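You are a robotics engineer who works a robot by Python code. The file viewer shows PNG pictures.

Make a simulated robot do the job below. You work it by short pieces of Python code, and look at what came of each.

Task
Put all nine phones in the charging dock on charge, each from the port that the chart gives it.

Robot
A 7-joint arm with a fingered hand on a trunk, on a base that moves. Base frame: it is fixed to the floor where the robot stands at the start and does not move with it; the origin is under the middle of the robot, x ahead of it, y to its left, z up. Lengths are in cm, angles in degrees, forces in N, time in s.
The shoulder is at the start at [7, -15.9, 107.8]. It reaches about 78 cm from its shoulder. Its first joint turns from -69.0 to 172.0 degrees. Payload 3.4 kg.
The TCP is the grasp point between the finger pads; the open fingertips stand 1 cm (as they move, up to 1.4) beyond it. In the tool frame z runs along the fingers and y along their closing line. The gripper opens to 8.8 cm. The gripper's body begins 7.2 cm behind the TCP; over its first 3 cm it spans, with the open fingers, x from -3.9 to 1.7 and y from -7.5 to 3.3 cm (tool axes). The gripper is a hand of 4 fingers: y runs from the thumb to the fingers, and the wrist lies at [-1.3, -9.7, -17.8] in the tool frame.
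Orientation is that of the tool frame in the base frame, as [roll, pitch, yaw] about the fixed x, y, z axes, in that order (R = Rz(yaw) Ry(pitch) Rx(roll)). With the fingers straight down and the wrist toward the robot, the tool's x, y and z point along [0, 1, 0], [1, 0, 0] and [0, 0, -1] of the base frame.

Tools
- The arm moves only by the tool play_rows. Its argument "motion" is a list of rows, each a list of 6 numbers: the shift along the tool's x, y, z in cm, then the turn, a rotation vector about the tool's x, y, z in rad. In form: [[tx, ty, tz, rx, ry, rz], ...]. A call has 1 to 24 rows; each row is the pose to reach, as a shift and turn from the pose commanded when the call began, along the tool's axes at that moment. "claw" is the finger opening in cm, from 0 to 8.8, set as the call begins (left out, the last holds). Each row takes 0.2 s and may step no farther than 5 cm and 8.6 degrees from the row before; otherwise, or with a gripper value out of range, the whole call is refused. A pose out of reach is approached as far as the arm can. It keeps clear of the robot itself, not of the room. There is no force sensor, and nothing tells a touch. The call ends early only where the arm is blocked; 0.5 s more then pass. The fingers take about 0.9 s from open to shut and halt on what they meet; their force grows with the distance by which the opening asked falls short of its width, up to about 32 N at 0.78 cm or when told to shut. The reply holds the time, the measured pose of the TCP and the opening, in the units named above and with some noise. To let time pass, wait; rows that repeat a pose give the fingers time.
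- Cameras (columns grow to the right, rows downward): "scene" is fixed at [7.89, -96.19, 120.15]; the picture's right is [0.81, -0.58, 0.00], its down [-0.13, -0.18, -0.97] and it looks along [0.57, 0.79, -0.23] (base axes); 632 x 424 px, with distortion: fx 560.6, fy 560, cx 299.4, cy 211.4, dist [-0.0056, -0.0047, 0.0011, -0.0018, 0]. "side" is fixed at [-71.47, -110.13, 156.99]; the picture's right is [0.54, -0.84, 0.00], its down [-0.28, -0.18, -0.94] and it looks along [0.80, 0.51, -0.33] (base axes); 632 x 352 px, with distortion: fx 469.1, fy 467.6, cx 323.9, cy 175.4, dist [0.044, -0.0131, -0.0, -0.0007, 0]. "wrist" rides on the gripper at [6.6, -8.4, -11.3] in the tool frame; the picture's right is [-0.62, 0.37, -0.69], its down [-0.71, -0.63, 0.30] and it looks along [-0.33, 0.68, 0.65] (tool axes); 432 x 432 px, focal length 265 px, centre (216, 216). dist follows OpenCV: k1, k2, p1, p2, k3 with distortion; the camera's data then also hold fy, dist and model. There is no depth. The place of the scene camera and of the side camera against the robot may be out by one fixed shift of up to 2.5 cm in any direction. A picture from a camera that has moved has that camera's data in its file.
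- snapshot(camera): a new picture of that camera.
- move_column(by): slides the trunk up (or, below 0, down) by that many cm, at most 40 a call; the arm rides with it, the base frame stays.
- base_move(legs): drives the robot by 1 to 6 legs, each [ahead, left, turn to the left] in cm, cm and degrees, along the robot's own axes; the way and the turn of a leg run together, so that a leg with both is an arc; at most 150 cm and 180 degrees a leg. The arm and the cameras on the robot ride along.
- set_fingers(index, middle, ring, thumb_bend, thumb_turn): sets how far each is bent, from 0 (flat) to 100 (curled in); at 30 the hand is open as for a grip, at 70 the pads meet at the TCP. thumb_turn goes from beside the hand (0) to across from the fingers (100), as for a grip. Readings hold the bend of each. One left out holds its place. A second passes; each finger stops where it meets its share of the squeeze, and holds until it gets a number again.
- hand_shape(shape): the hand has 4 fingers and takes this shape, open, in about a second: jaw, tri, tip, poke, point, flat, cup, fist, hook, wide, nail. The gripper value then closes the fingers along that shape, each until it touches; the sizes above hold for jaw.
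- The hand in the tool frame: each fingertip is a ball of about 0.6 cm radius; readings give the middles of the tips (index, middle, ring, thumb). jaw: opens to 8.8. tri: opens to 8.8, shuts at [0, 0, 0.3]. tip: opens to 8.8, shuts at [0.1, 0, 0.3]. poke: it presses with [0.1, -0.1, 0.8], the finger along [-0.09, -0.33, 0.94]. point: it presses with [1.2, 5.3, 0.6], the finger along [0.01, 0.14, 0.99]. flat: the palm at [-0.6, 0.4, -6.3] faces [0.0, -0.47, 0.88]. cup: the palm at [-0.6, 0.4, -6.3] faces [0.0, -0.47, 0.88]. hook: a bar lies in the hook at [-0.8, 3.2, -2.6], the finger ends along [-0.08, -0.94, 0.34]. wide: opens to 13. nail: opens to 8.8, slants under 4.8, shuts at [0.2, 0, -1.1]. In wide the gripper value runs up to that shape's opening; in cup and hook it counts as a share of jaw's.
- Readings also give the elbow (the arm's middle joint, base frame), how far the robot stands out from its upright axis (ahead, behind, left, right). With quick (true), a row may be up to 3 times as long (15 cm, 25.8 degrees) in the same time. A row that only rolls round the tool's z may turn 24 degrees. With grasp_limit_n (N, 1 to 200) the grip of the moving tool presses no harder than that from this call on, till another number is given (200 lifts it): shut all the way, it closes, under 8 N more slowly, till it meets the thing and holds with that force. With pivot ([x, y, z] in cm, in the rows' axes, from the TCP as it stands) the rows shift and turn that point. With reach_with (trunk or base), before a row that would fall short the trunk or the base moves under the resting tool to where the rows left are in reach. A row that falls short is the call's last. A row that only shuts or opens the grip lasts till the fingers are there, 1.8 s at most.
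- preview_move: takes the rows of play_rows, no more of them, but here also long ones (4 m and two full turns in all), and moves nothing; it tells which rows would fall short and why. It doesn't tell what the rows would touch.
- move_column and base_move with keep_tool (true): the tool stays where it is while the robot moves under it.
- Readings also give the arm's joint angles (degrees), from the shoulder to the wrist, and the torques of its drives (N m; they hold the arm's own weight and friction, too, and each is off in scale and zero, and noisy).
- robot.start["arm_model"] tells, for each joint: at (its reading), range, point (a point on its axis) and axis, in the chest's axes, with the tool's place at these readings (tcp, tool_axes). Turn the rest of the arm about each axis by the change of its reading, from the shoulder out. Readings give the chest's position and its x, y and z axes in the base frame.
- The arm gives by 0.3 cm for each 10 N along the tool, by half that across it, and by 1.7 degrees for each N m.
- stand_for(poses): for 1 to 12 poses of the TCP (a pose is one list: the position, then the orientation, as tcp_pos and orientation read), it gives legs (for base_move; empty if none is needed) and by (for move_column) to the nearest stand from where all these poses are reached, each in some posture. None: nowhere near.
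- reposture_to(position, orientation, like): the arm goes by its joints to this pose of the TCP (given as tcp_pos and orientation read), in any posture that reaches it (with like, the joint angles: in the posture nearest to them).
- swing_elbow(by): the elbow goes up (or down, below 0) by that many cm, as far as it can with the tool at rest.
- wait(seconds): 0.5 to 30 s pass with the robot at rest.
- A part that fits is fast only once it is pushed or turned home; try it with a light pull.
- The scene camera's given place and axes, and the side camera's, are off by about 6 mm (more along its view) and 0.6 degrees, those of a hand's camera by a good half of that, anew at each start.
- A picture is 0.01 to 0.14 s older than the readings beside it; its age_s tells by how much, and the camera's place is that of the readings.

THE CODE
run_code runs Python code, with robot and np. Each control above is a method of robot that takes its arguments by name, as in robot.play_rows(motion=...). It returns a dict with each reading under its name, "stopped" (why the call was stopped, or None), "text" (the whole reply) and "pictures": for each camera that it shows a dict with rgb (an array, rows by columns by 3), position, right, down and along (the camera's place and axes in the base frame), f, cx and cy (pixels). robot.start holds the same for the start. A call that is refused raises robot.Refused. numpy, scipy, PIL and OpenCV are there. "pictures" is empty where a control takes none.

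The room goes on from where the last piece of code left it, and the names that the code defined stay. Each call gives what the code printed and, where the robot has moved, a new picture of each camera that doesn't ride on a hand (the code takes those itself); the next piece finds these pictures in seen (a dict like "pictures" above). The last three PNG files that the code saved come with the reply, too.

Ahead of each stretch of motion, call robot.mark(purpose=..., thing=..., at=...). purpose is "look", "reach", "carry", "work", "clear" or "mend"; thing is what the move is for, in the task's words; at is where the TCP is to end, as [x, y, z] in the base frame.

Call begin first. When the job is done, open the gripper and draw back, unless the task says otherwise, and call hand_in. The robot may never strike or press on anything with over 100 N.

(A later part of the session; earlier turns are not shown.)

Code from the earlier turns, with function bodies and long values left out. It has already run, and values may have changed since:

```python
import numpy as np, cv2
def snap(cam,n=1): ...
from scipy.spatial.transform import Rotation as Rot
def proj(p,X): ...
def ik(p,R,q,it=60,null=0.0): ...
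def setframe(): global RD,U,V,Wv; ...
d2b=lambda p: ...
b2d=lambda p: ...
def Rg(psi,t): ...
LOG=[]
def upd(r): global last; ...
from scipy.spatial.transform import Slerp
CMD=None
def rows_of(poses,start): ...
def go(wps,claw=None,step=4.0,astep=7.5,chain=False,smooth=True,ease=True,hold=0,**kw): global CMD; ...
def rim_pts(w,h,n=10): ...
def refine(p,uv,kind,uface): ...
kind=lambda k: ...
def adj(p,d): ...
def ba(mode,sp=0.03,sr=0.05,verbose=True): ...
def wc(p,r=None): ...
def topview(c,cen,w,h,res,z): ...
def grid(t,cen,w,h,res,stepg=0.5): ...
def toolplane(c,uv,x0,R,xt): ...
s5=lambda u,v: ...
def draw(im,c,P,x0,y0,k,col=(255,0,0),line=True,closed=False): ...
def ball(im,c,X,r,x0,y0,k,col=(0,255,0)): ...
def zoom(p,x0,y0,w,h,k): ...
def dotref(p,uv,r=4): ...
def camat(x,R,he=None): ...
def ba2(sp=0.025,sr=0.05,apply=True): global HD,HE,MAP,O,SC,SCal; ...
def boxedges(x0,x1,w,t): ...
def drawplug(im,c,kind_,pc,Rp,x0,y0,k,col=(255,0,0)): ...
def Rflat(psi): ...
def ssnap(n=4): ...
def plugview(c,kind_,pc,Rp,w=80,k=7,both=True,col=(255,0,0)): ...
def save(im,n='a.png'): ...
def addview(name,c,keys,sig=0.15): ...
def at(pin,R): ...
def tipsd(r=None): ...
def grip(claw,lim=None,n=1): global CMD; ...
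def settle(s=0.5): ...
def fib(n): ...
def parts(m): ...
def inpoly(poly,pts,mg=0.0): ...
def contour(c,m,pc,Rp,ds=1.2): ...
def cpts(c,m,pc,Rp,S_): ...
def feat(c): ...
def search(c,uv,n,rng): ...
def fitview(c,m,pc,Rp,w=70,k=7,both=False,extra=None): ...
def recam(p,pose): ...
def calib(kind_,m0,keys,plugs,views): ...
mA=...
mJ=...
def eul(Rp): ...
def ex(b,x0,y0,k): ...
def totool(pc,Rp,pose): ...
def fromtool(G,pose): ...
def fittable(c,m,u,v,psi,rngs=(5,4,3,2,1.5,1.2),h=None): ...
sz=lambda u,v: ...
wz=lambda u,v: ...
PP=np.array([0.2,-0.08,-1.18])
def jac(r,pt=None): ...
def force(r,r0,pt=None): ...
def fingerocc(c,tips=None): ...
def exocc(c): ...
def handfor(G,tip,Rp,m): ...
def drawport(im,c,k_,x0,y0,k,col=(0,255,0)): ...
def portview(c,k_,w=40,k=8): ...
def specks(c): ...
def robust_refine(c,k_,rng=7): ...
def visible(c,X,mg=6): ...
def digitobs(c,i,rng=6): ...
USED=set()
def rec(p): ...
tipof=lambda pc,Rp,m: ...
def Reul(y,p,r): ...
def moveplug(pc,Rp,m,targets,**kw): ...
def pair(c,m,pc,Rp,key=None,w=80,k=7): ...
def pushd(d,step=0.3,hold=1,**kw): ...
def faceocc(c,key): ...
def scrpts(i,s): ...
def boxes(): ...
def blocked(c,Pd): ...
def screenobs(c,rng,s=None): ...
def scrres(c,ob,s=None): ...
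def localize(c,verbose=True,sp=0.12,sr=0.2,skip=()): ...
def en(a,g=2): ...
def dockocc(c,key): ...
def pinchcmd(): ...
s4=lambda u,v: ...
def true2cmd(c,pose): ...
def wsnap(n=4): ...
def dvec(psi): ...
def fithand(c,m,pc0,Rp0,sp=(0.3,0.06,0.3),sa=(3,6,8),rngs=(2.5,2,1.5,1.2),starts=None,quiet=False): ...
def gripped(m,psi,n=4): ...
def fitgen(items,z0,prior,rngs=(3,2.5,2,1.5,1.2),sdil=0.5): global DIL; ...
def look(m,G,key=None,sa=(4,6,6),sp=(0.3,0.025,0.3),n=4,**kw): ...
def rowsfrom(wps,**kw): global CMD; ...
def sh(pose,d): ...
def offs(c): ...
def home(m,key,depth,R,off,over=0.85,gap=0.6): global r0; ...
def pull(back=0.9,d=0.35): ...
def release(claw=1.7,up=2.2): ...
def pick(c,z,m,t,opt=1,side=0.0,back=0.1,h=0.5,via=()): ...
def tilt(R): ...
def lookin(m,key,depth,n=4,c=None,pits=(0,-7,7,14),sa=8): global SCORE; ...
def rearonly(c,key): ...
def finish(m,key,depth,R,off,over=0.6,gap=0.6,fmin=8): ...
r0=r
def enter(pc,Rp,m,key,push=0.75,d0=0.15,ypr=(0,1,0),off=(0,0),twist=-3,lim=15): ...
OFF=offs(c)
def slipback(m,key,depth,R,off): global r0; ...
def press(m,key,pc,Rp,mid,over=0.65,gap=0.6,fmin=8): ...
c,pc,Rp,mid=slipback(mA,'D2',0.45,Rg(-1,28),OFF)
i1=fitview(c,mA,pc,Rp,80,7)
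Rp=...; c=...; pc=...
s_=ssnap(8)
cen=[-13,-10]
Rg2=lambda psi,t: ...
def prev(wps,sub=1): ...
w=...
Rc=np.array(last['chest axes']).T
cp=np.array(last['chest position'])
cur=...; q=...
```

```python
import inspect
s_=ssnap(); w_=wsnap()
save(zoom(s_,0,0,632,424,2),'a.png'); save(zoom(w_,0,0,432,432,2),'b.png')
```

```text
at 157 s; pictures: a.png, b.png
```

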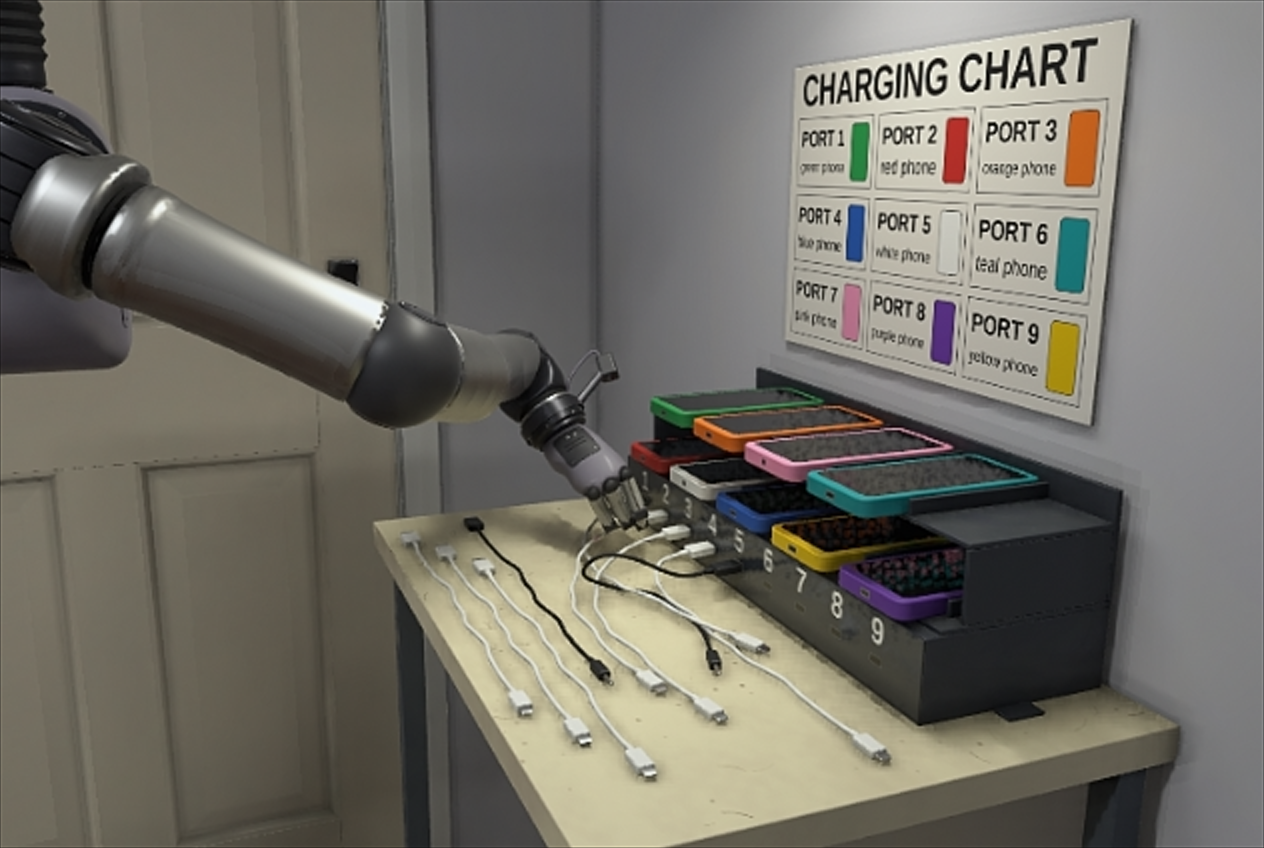

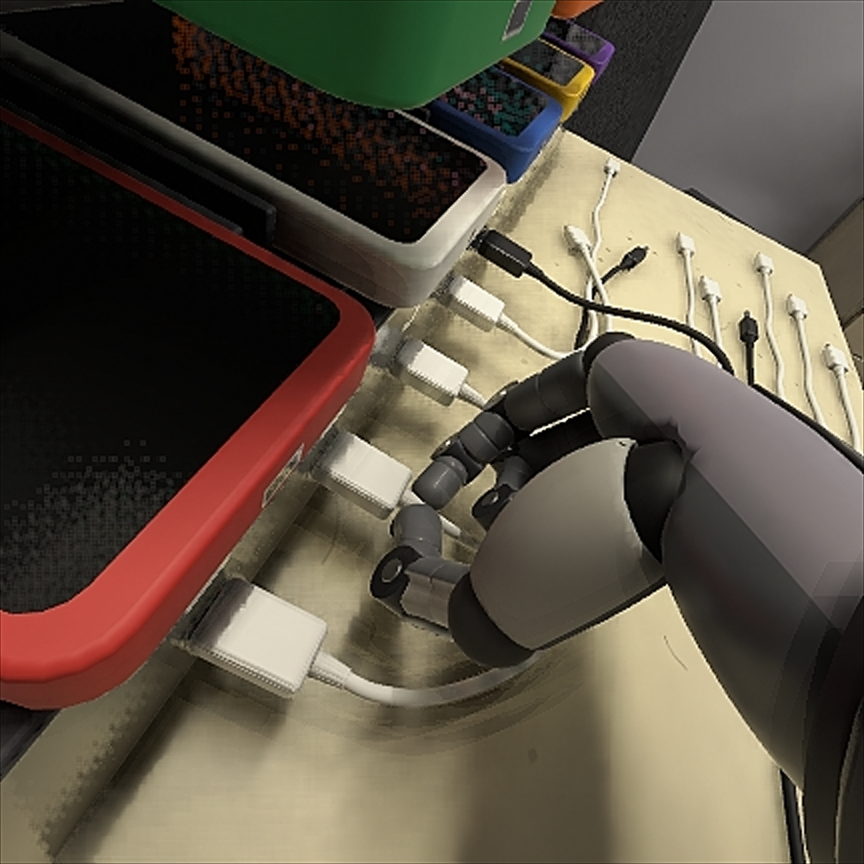

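```python
robot.mark(purpose='clear',thing='big plug in port 2',at=[float(x) for x in CMD[0]+RD@np.array([-0.5,0,2.2])])
release(claw=1.8)
hv=at([-8.15,-11.4,3.0],Rg2(-110,30))
robot.mark(purpose='reach',thing='round plug of the cable from port 5',at=[float(x) for x in hv[0]])
r0=go([at([-6,14,7.5],Rg(3,25)),at([-11,2,10],Rg(35,0)),at([-9,-9,6],Rg2(-113,25)),hv],chain=True,hold=1)
c=fingerocc(localize(wsnap()))
z=fittable(c,mJ,-8.15,-11.7,-110)
save(np.hstack([zoom(c,0,0,432,432,2),cv2.resize(fitview(c,mJ,d2b([z[0],z[1],mJ['T']/2]),Rflat(z[2]),w=96,k=9),(864,864))]))
```

```text
rows 14 t 162.0 tcp [ -8.39 -12.09   2.04] err [-0.06  0.06 -0.04] ang 0.43 open 1.85 q [86, 58, 65, 98, 35, 74, -110]
loc: tcp shift [-0.06  0.14 -0.09] rot [-0.01  0.04  0.05] sd [0.04 0.05 0.03] {'D6': 0.3, 'D7': 0.2, 'P7': 0.1, 'D8': 0.2, 'P8': 0.1, 'n6': 0.3, 'n7': 0.6} edges 0 
on table [  -8.25  -11.86 -106.81] sd [0.01 0.02 0.53] rms 0.18
at 162 s; pictures: scene, side, a.png
```

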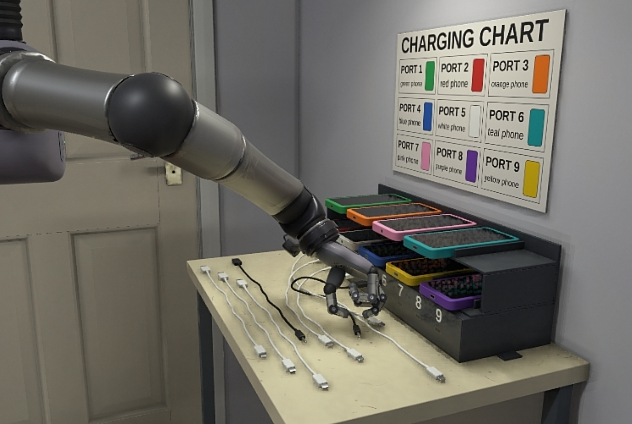

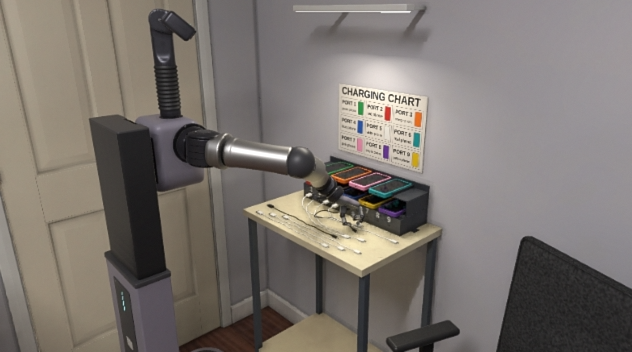

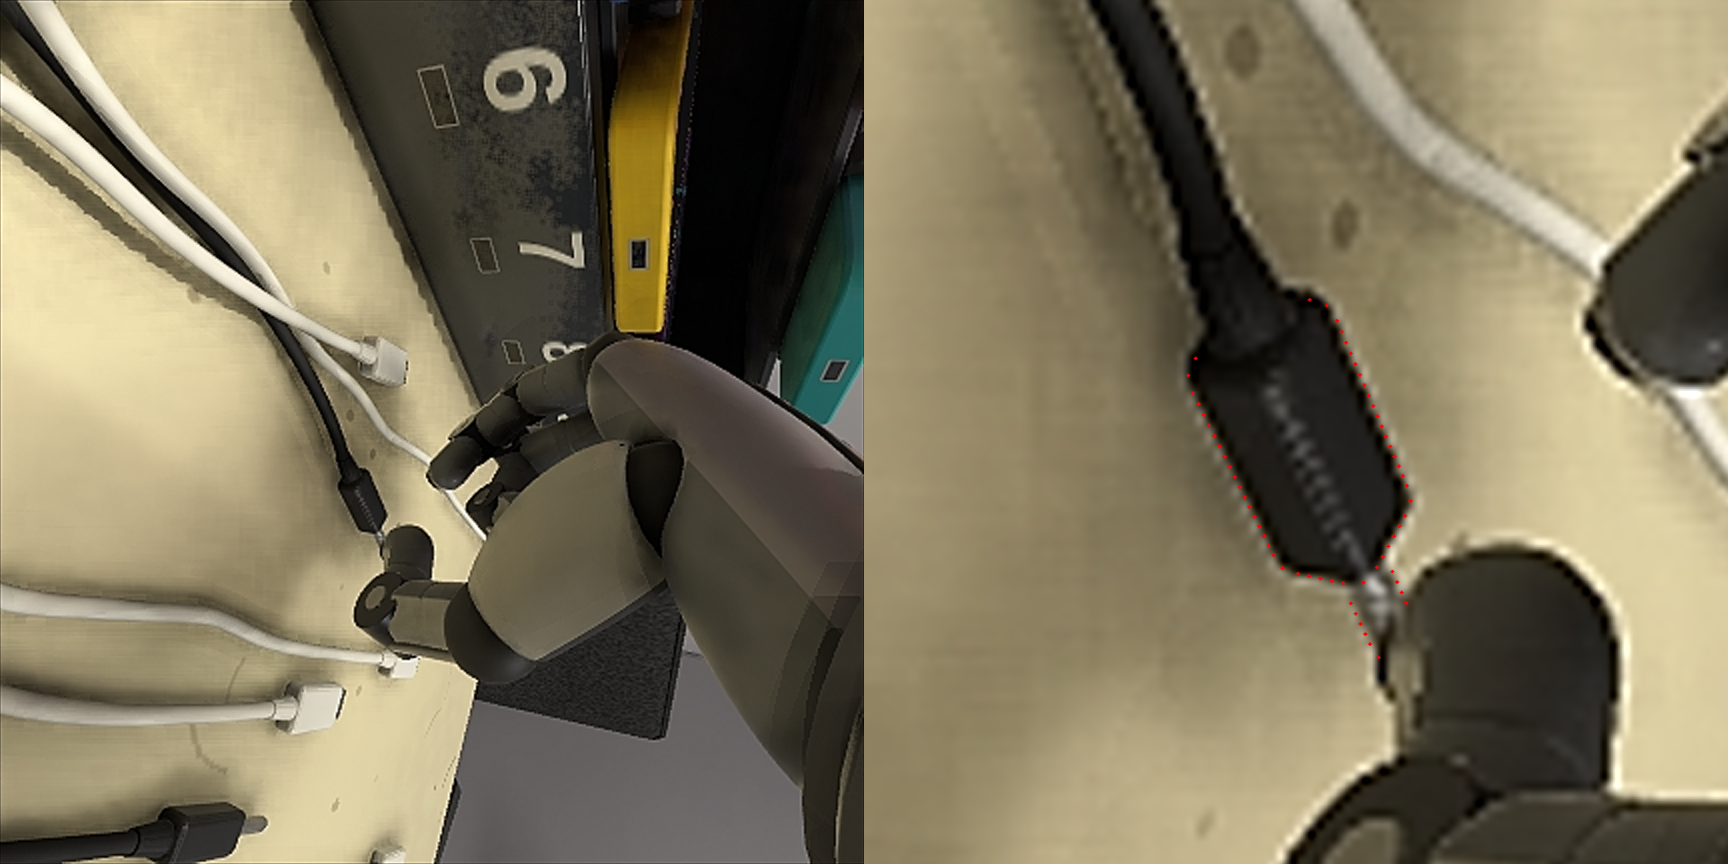

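```python
print(last['fingertips'])
c,pc,Rp,G=pick(c,z,mJ,31,opt=2,back=0.15)
s_=ssnap(); uv=proj(s_,pc)[0]
save(np.hstack([fitview(c,mJ,pc,Rp,w=96,k=9),zoom(s_,uv[0]-90,uv[1]-110,144,144,6)]))
print(last['fingertips'])
```

```text
[[0.2, 1.47, -0.97], [-0.77, -0.29, -3.87], [-2.1, -0.54, -4.71], [0.15, -1.51, -1.28]]
rows 3 t 163.0 tcp [ -8.26 -12.58  -0.02] err [-0.03  0.1   0.26] ang 0.15 open 1.91 q [84, 58, 62, 96, 31, 70, -110]
down [[-6.61, -12.3, 0.82], [-9.48, -11.39, 0.99]] [-0.72 -0.07  7.3 ]
grip t 164.2 None open 0.82 tips [0.25, 0.6, -1.08] [0.19, -1.49, -1.2] dock [[-7.38, -12.05, 0.82], [-9.38, -11.44, 0.94]]
[ 4.82 -2.19  7.05]
loc: tcp shift [-0.04  0.07 -0.13] rot [-0.03  0.06  0.02] sd [0.05 0.05 0.04] {'D6': 0.1, 'D7': 0.1, 'P7': 0.1, 'n6': 0.8, 'n7': 0.6} edges 0 
fit d [ 0.    0.01 -0.   -0.15  0.09 -0.27] sd [1.97 1.51 2.48] rms 0.08 score 0.78
plug [ -8.41 -11.68   0.42] [-107.08   -0.09   -0.15] inhand [ 0.39 -0.44 -0.85] tips mid [ -8.42 -11.67   0.76]
[[0.25, 0.6, -1.08], [-0.77, -0.29, -3.87], [-2.1, -0.54, -4.71], [0.19, -1.49, -1.2]]
at 164 s; pictures: scene, side, a.png
```

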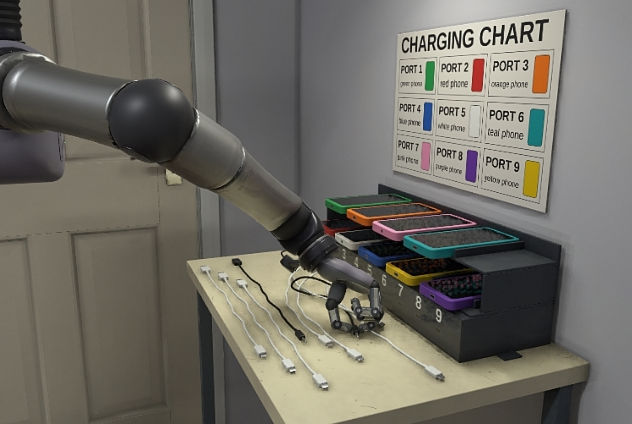

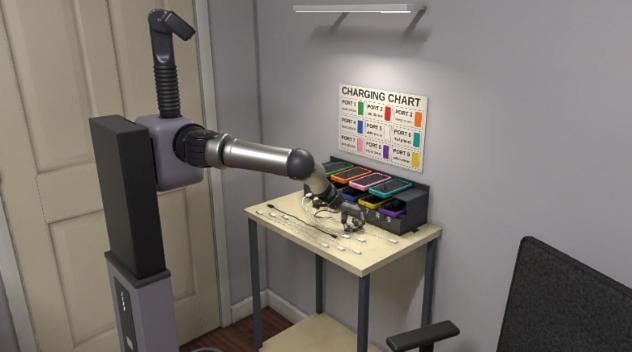

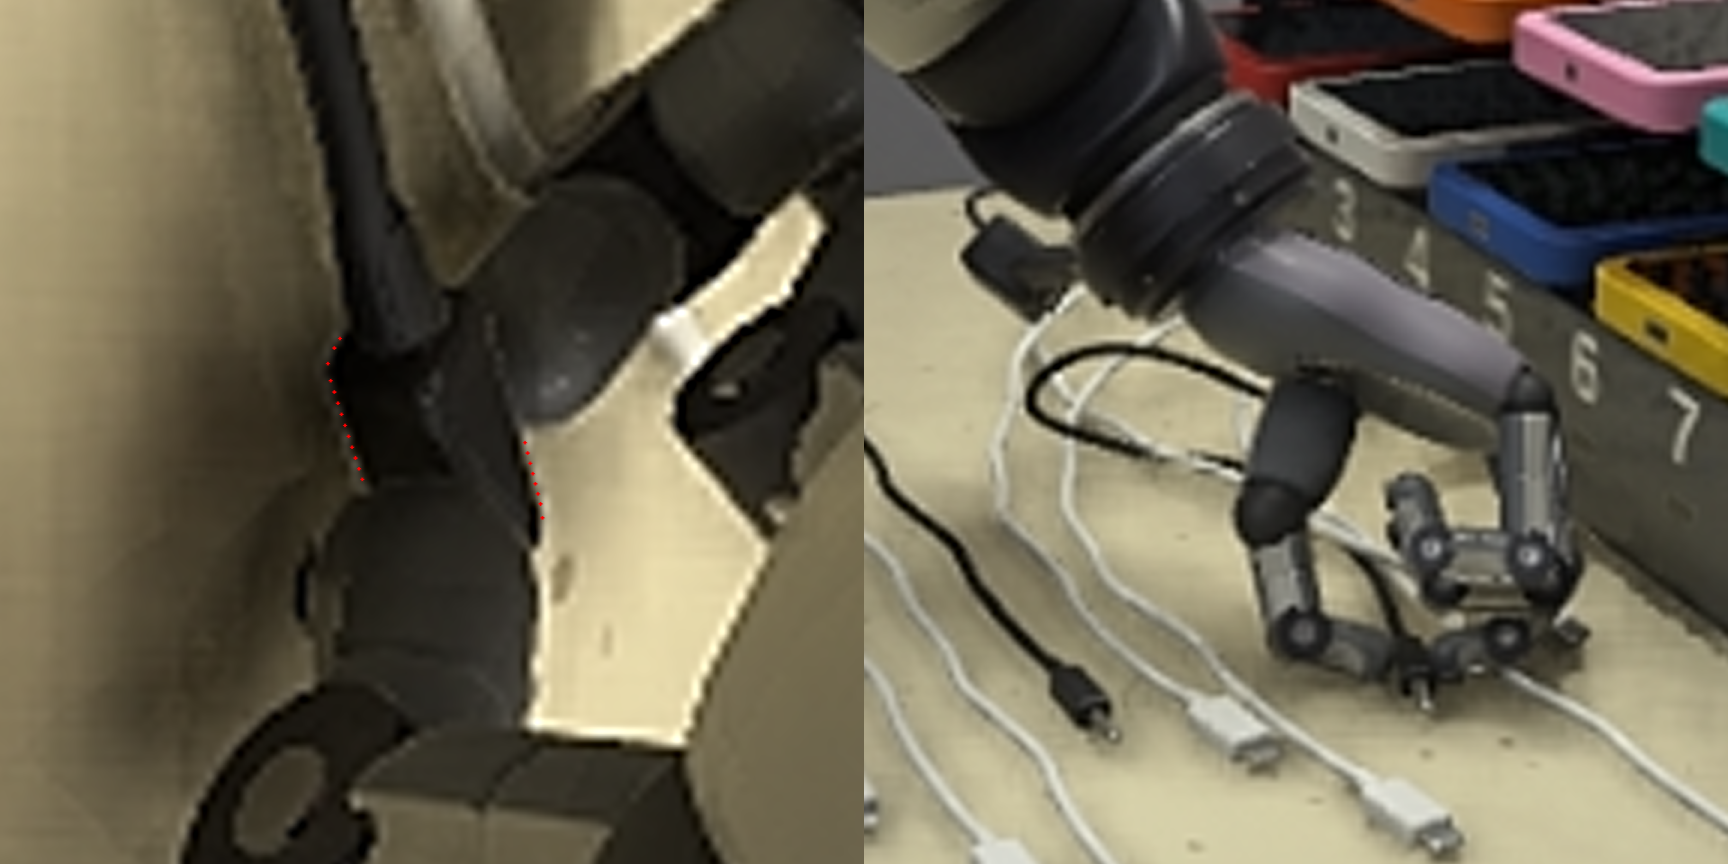

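```python
tg=handfor(G,MAP['P3']+[-2.6,0,0.1],Reul(0,0,0),mJ)
robot.mark(purpose='carry',thing='round plug to the white phone',at=[float(x) for x in tg[0]])
s=CMD
rowsfrom([sh(s,[0,0,0.6]),sh(s,[0,0,1.4])]); print(last['opening'],last['fingertips'][0],last['fingertips'][3])
r=go([at([-10,-11,3.5],Rg2(-103,31)),at([-16,-6,6],Rg2(-85,31))],chain=True,step=3)
c,pc,Rp,G2=look(mJ,G)
s_=ssnap(); uv=proj(s_,pc)[0]
save(np.hstack([fitview(c,mJ,pc,Rp,w=96,k=9),zoom(s_,uv[0]-90,uv[1]-110,216,216,4)]))
save(zoom(c,0,0,432,432,2),'b.png')
```

```text
0.29 [0.32, 0.5, -1.02] [0.21, -1.3, -1.21]
rows 4 t 166.8 tcp [-16.02  -6.67   5.16] err [-0.17  0.1   0.07] ang 0.28 open 0.32 q [94, 76, 57, 129, 22, 71, -121]
loc: tcp shift [-0.    0.05 -0.07] rot [-0.04  0.06  0.04] sd [0.08 0.09 0.11] {'P5': 0.0} edges 0 
fit d [ 0.05 -0.   -0.02 -0.11 -1.5   1.75] sd [2.64 2.84 3.22] rms 0.13 score 0.67
tip [-16.26  -8.32   5.65] ypr [-83.69   1.3   -0.81] inhand [ 0.36 -0.44 -0.8 ] tips mid [ 0.24 -0.47 -1.1 ]
at 167 s; pictures: scene, side, a.png, b.png
```

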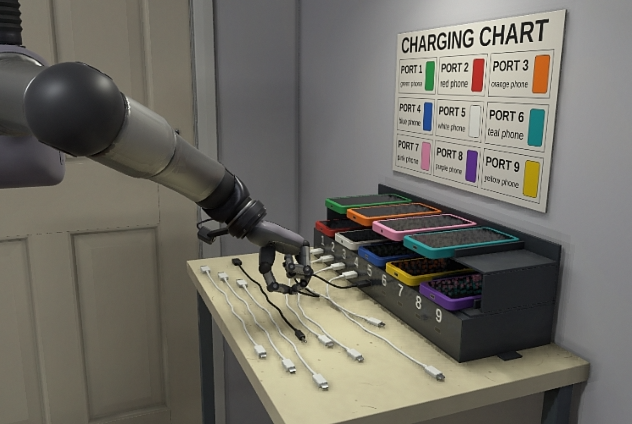

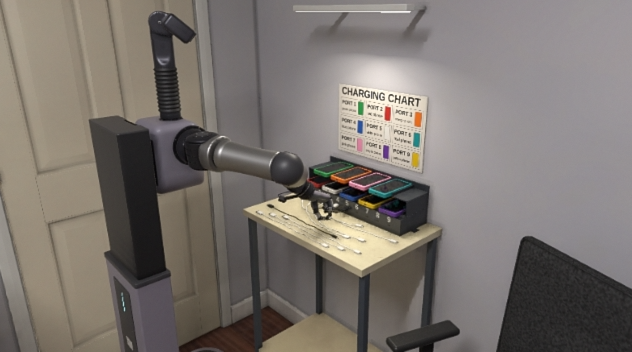

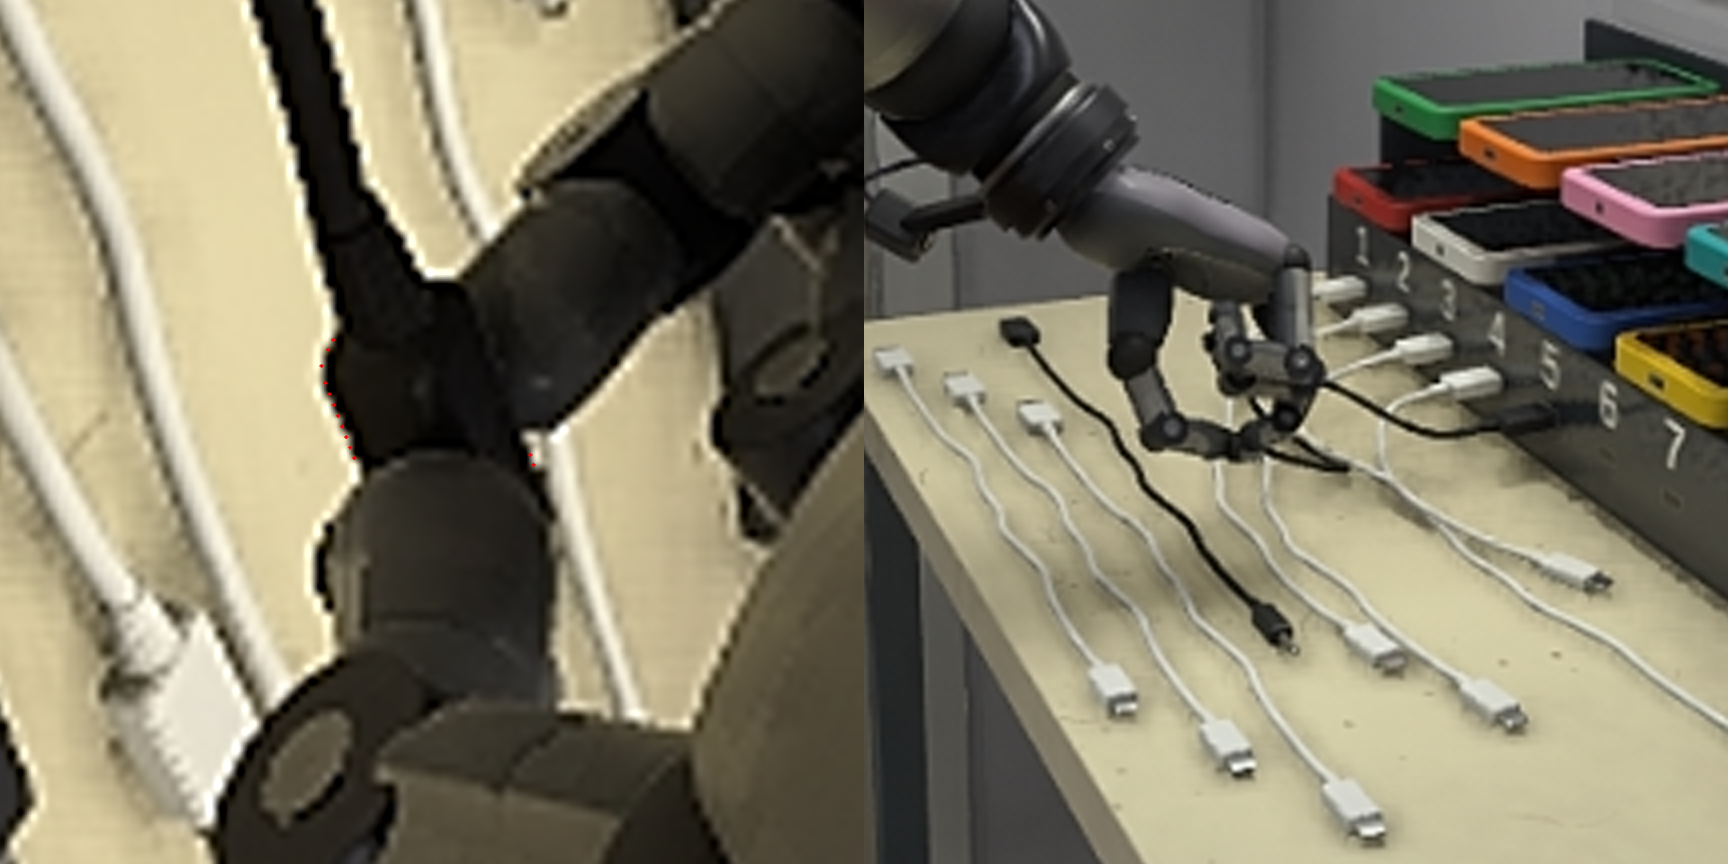

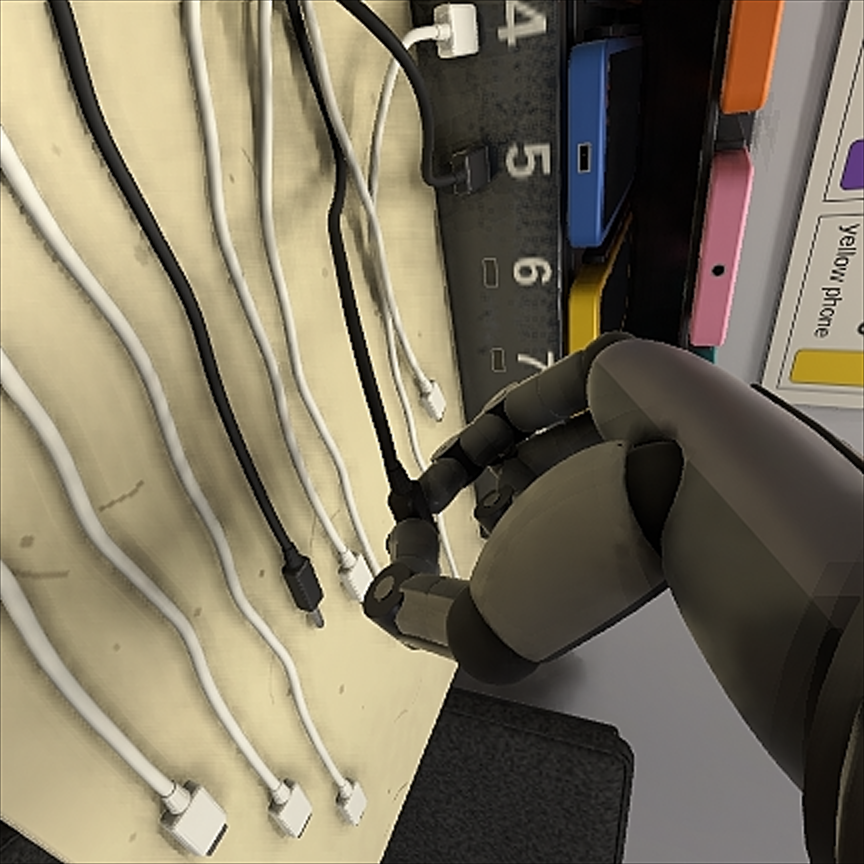

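```python
s_=ssnap(12); w_=wsnap(12); c2=dict(c); c2['rgb']=w_['rgb']; c2['f32']=w_['f32']; c2.pop('ft',None)
def bright(c,g=0.55):
    d=dict(c); d['rgb']=(255*(np.clip(c['f32'],0,255)/255)**g).astype(np.uint8); return d
def dots(b,cc,m,pc,Rp,x0,y0,k,col=(255,0,0),occ=False):
    c3=dict(cc)
    if not occ: c3.pop('occ',None)
    S_,_=contour(c3,m,pc,Rp)
    for q in cpts(c3,m,pc,Rp,S_): cv2.circle(b,tuple(np.round(((q-[x0,y0]+0.5)*k-0.5)*16).astype(int)),16,col,-1,cv2.LINE_AA,4)
    return b
def both(cc,m,pc,Rp,w,k,g=0.55,cen=None):
    uv=proj(cc,pc if cen is None else cen)[0]; x0,y0=int(uv[0]-w/2),int(uv[1]-w/2); a=zoom(bright(cc,g),x0,y0,w,w,k); return np.hstack([a,dots(a.copy(),cc,m,pc,Rp,x0,y0,k)])
save(np.vstack([both(c2,mJ,pc,Rp,70,8),both(s_,mJ,pc,Rp,40,14)]))
print([ (l['t'],l['opening'],l['fingertips'][0],l['fingertips'][3]) for l in LOG[-40:]])
```

```text
[(104.0, 2.34, [0.26, 1.69, -1.08], [0.2, -1.68, -1.15]), (106.3, 1.5, [0.35, 1.21, -1.17], [0.3, -1.5, -1.26]), (107.7, 1.38, [0.25, 1.16, -1.06], [0.28, -1.22, -1.15]), (110.7, 1.32, [0.19, 1.03, -1.15], [0.28, -1.22, -1.15]), (112.2, 1.32, [0.19, 1.03, -1.15], [0.28, -1.22, -1.15]), (113.4, 1.07, [0.21, 1.15, -1.04], [0.02, -1.21, -1.22]), (114.6, 2.01, [0.15, 1.62, -1.03], [0.12, -1.65, -1.12]), (117.0, 0.57, [0.29, 0.89, -0.99], [0.14, -1.06, -1.09]), (118.1, 0.56, [0.29, 0.89, -0.99], [0.14, -1.06, -1.09]), (119.5, 0.02, [0.37, 0.49, -1.12], [0.2, -0.53, -1.27]), (120.5, 2.31, [0.2, 1.77, -1.12], [0.18, -1.84, -1.13]), (121.6, 2.32, [0.2, 1.77, -1.12], [0.18, -1.84, -1.13]), (123.0, 1.22, [0.28, 0.99, -1.09], [0.21, -1.38, -1.19]), (124.0, 1.19, [0.28, 0.99, -1.09], [0.22, -1.26, -1.2]), (125.3, 0.85, [0.27, 0.88, -1.16], [-0.12, -1.16, -1.25]), (126.2, 0.75, [0.32, 1.05, -1.13], [-0.12, -1.16, -1.25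]), (127.7, 0.82, [0.2, 0.94, -0.95], [-0.03, -1.28, -1.22]), (128.8, 0.83, [0.14, 0.89, -1.06], [-0.03, -1.28, -1.22]), (130.1, 0.84, [0.22, 1.02, -0.96], [-0.13, -1.26, -1.18]), (131.4, 2.22, [0.23, 1.72, -0.97], [0.11, -1.69, -1.21]), (133.8, 0.72, [0.31, 0.89, -0.99], [0.1, -0.9, -1.13]), (134.8, 0.63, [0.31, 0.89, -0.99], [0.31, -1.09, -1.17]), (136.6, 0.0, [0.41, 0.51, -0.99], [0.24, -0.83, -1.1]), (138.3, 1.8, [0.09, 1.46, -1.0], [0.08, -1.65, -1.19]), (141.2, 2.55, [0.11, 1.92, -1.02], [0.12, -1.94, -1.2]), (143.4, 2.57, [0.22, 1.82, -1.13], [0.25, -1.81, -1.2]), (144.6, 1.39, [0.26, 1.1, -1.09], [0.23, -1.46, -1.22]), (147.8, 1.18, [0.21, 1.08, -1.01], [0.23, -1.46, -1.22]), (149.6, 1.17, [0.21, 1.08, -1.01], [0.33, -1.52, -1.23]), (151.0, 1.11, [0.77, 1.01, -0.99], [0.14, -1.26, -1.16]), (152.4, 2.03, [0.35, 1.6, -1.01], [0.15, -1.77, -1.17]), (154.8, 0.65, [0.3, 0.95, -1.04], [0.03, -0.89, -1.34]), (155.9, 0.68, [0.3, 0.95, -1.04], [0.42, -1.13, -1.07]), (157.2, 0.01, [0.33, 0.5, -1.04], [0.32, -0.81, -1.14]), (159.0, 1.85, [0.2, 1.47, -0.97], [0.15, -1.51, -1.28]), (162.0, 1.85, [0.2, 1.47, -0.97], [0.15, -1.51, -1.28]), (163.0, 1.91, [0.2, 1.5, -1.09], [0.15, -1.51, -1.28]), (164.2, 0.82, [0.25, 0.6, -1.08], [0.19, -1.49, -1.2]), (165.4, 0.29, [0.32, 0.5, -1.02], [0.21, -1.3, -1.21]), (166.8, 0.32, [0.27, 0.36, -0.99], [0.21, -1.3, -1.21])]
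at 167 s; pictures: a.png
```

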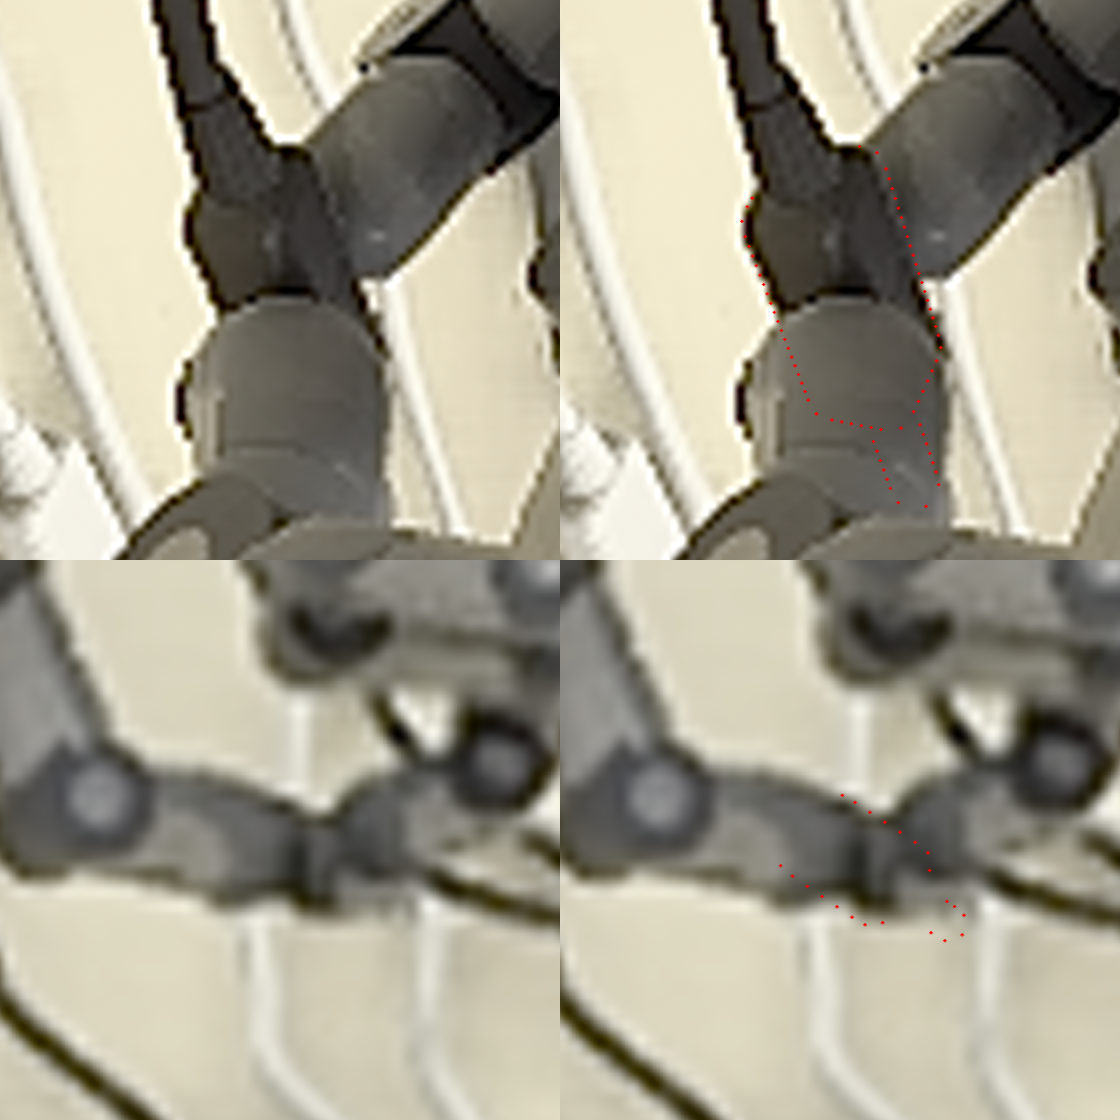

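```python
sd_p=snap('side',8)
save(zoom(bright(s_,0.7),230,230,180,130,7))
save(zoom(bright(sd_p,0.7),270,180,120,80,10),'b.png')
```

```text
at 167 s; pictures: a.png, b.png
```

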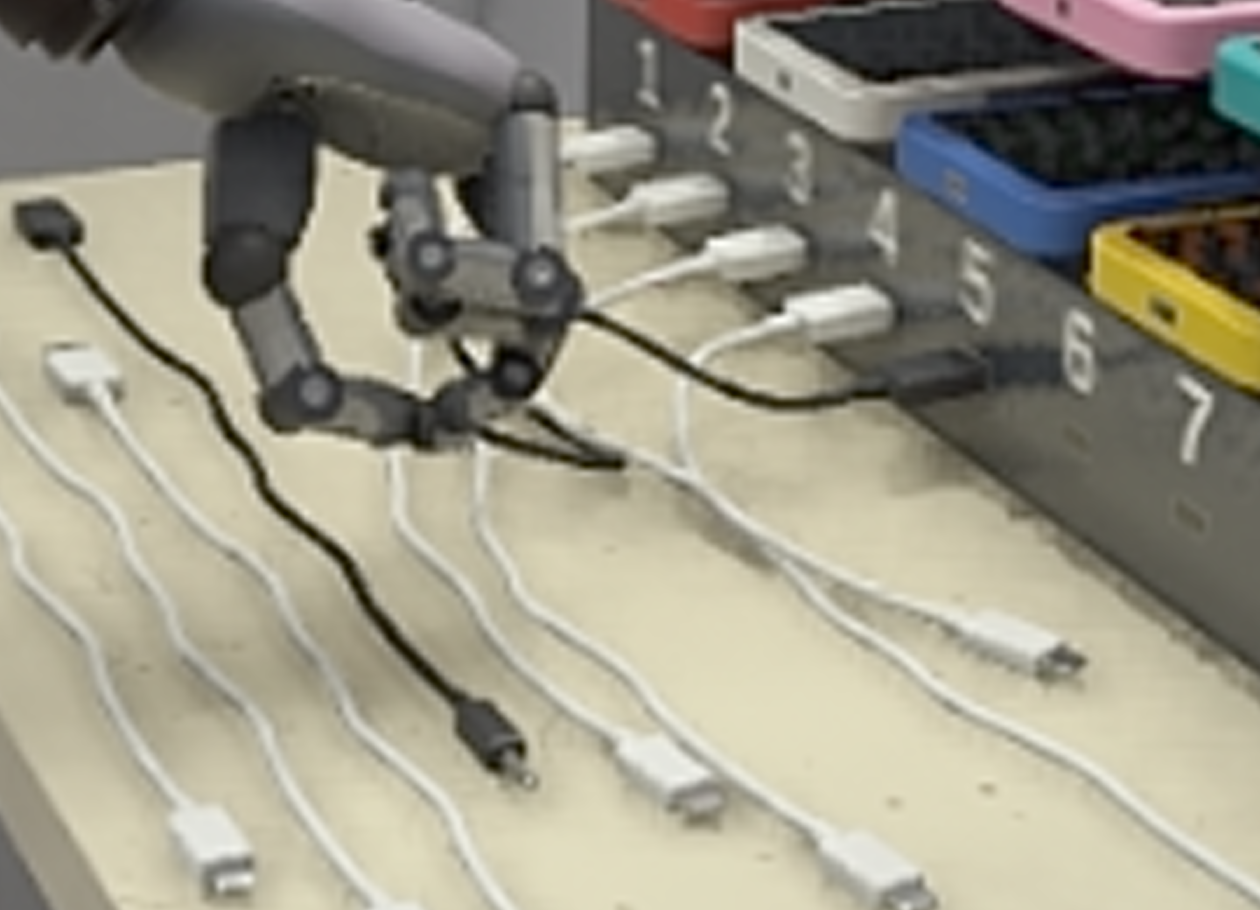

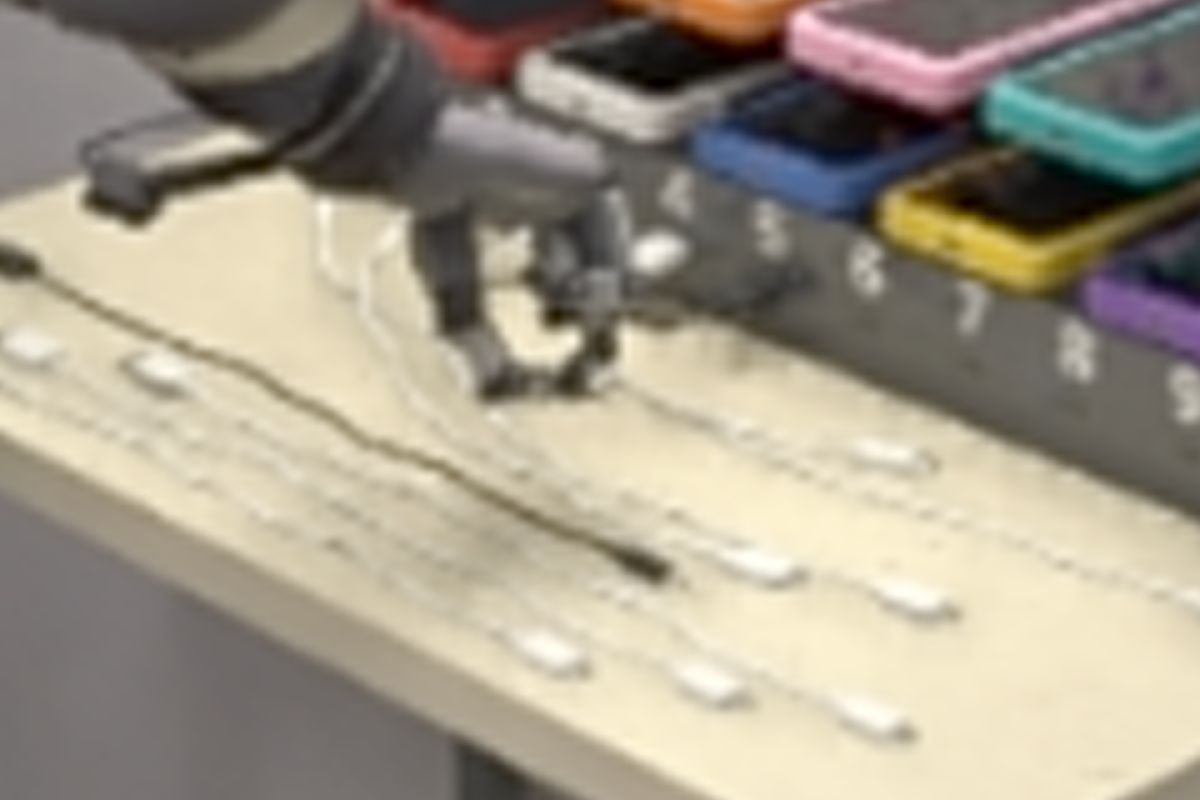

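```python
G=G2
tg=handfor(G,MAP['P3']+[-2.6,0,0.1],Reul(0,0,0),mJ); print(b2d(tg[0]),tilt(tg[1]))
r0=go([at([-18,1,7.5],Rg2(-55,31)),at([-14,8.5,8.2],Rg2(-18,31)),tg],chain=True,step=3,hold=1)
c,pc,Rp,G2=look(mJ,G)
s_=ssnap(12)
a=both(c,mJ,pc,Rp,90,7,cen=pc+Rp[:,0]*1.5); b=both(s_,mJ,pc,Rp,45,14,cen=pc+Rp[:,0]*1.5)
save(np.vstack([a,b])); save(zoom(c,0,0,432,432,2),'b.png'); print(last['opening'])
```

```text
[-4.91 10.02  6.84] 29.556105571896076
rows 14 t 170.1 tcp [-4.95 10.12  6.76] err [-0.04  0.1  -0.08] ang 0.30 open 0.32 q [120, 36, 22, 98, 37, -16, -158]
loc: tcp shift [-0.06 -0.02 -0.07] rot [-0.05  0.04 -0.06] sd [0.06 0.07 0.04] {'n4': 0.1, 'T24': 0.1} edges 14 0.10
fit d [ 0.1  -0.    0.08 -0.22 -0.73  1.68] sd [2.66 3.41 3.42] rms 0.28 score 0.32
tip [-3.22  9.74  7.31] ypr [ 1.65  0.4  -0.04] inhand [ 0.23 -0.44 -0.82] tips mid [ 0.18 -0.47 -1.14]
0.32
at 170 s; pictures: scene, side, a.png, b.png
```

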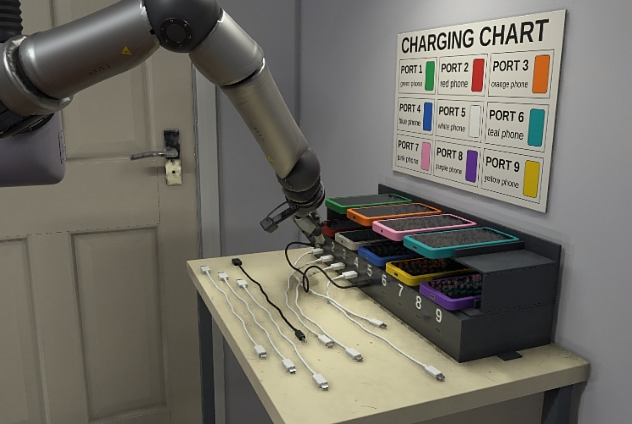

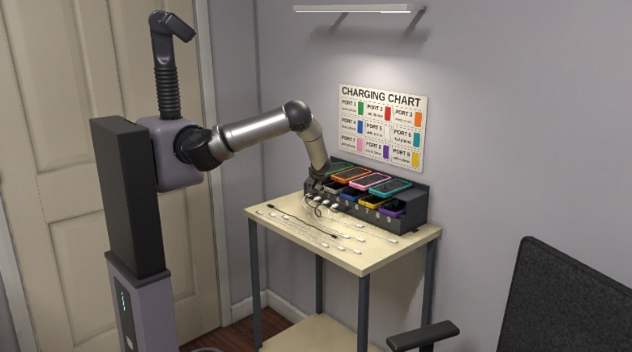

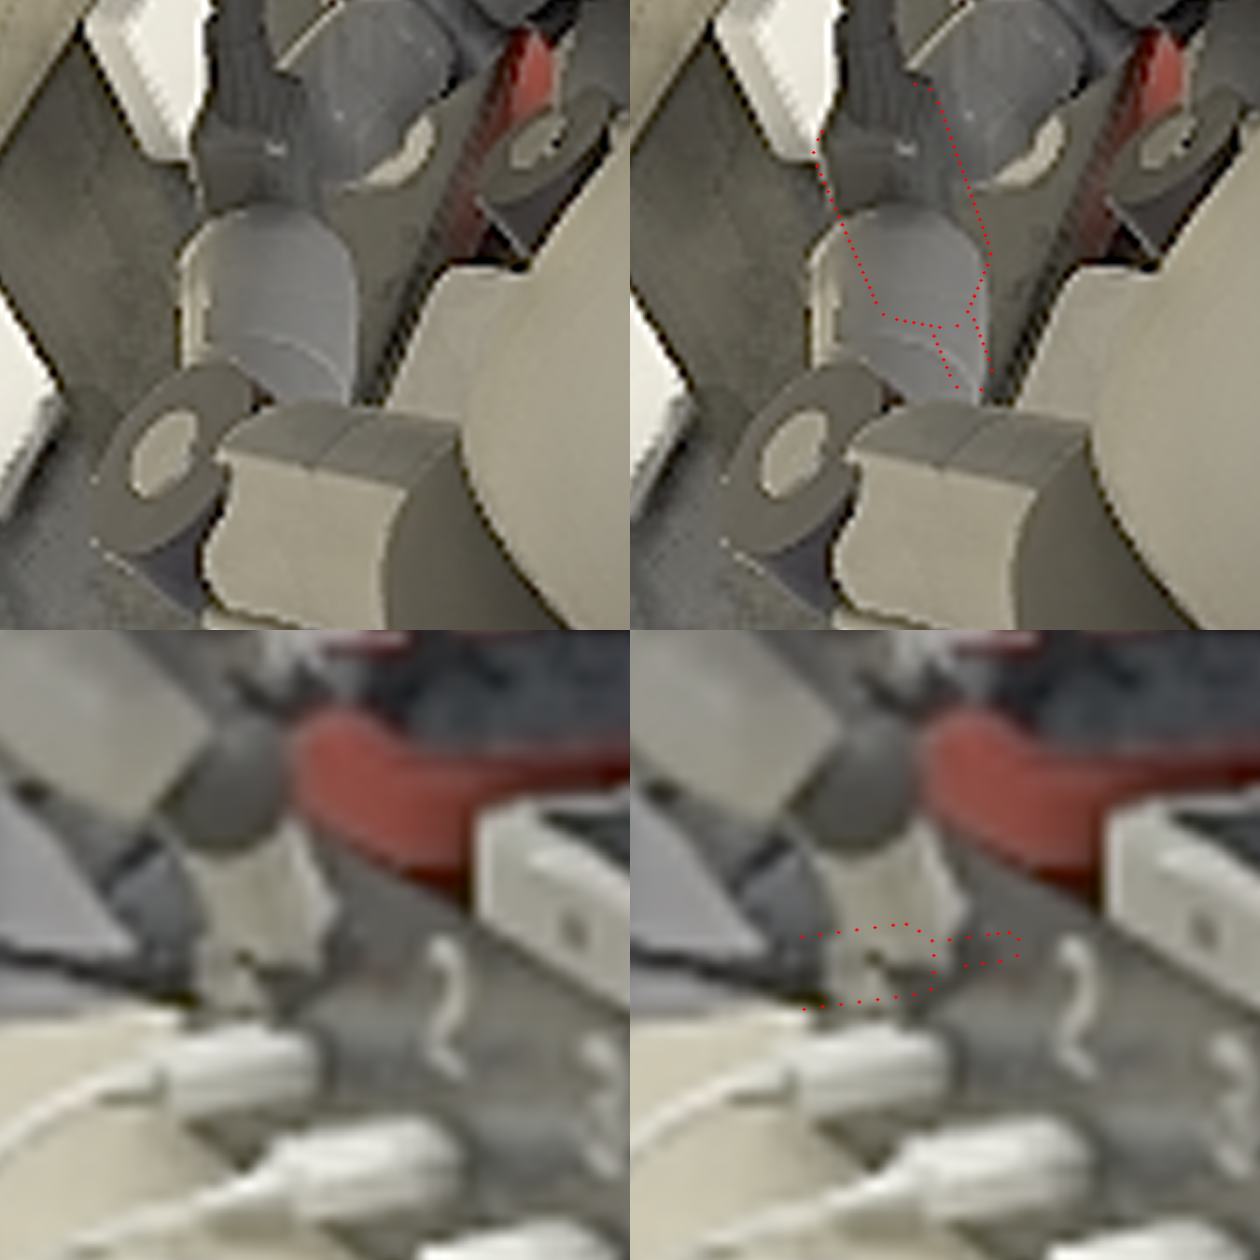

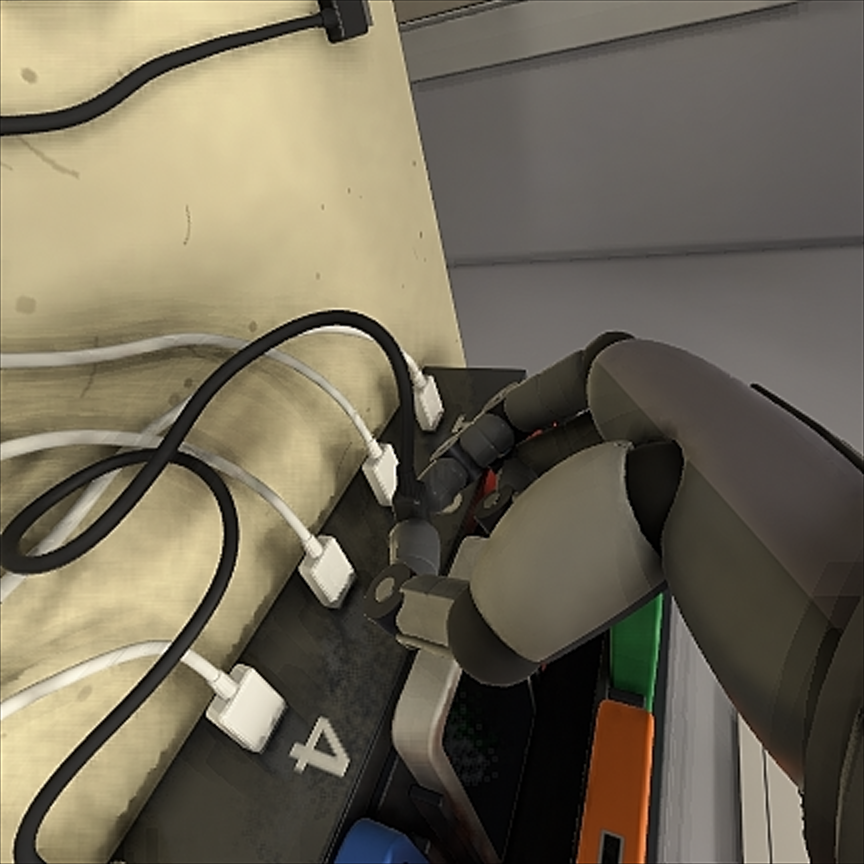

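```python
w_=wsnap(24); c['rgb']=w_['rgb']; c['f32']=w_['f32']; c.pop('ft',None); s_=ssnap(24); sd_p=snap('side',16)
def stretch(c,lo,hi,g=1.0):
    d=dict(c); d['rgb']=(255*np.clip((c['f32']-lo)/(hi-lo),0,1)**g).astype(np.uint8); return d
save(zoom(stretch(c,0,110,0.8),160,190,110,110,10))
save(zoom(stretch(s_,0,170,0.8),275,205,90,80,13),'b.png')
save(zoom(stretch(sd_p,0,240,0.8),285,160,70,60,16),'c.png')
```

```text
at 170 s; pictures: a.png, b.png, c.png
```

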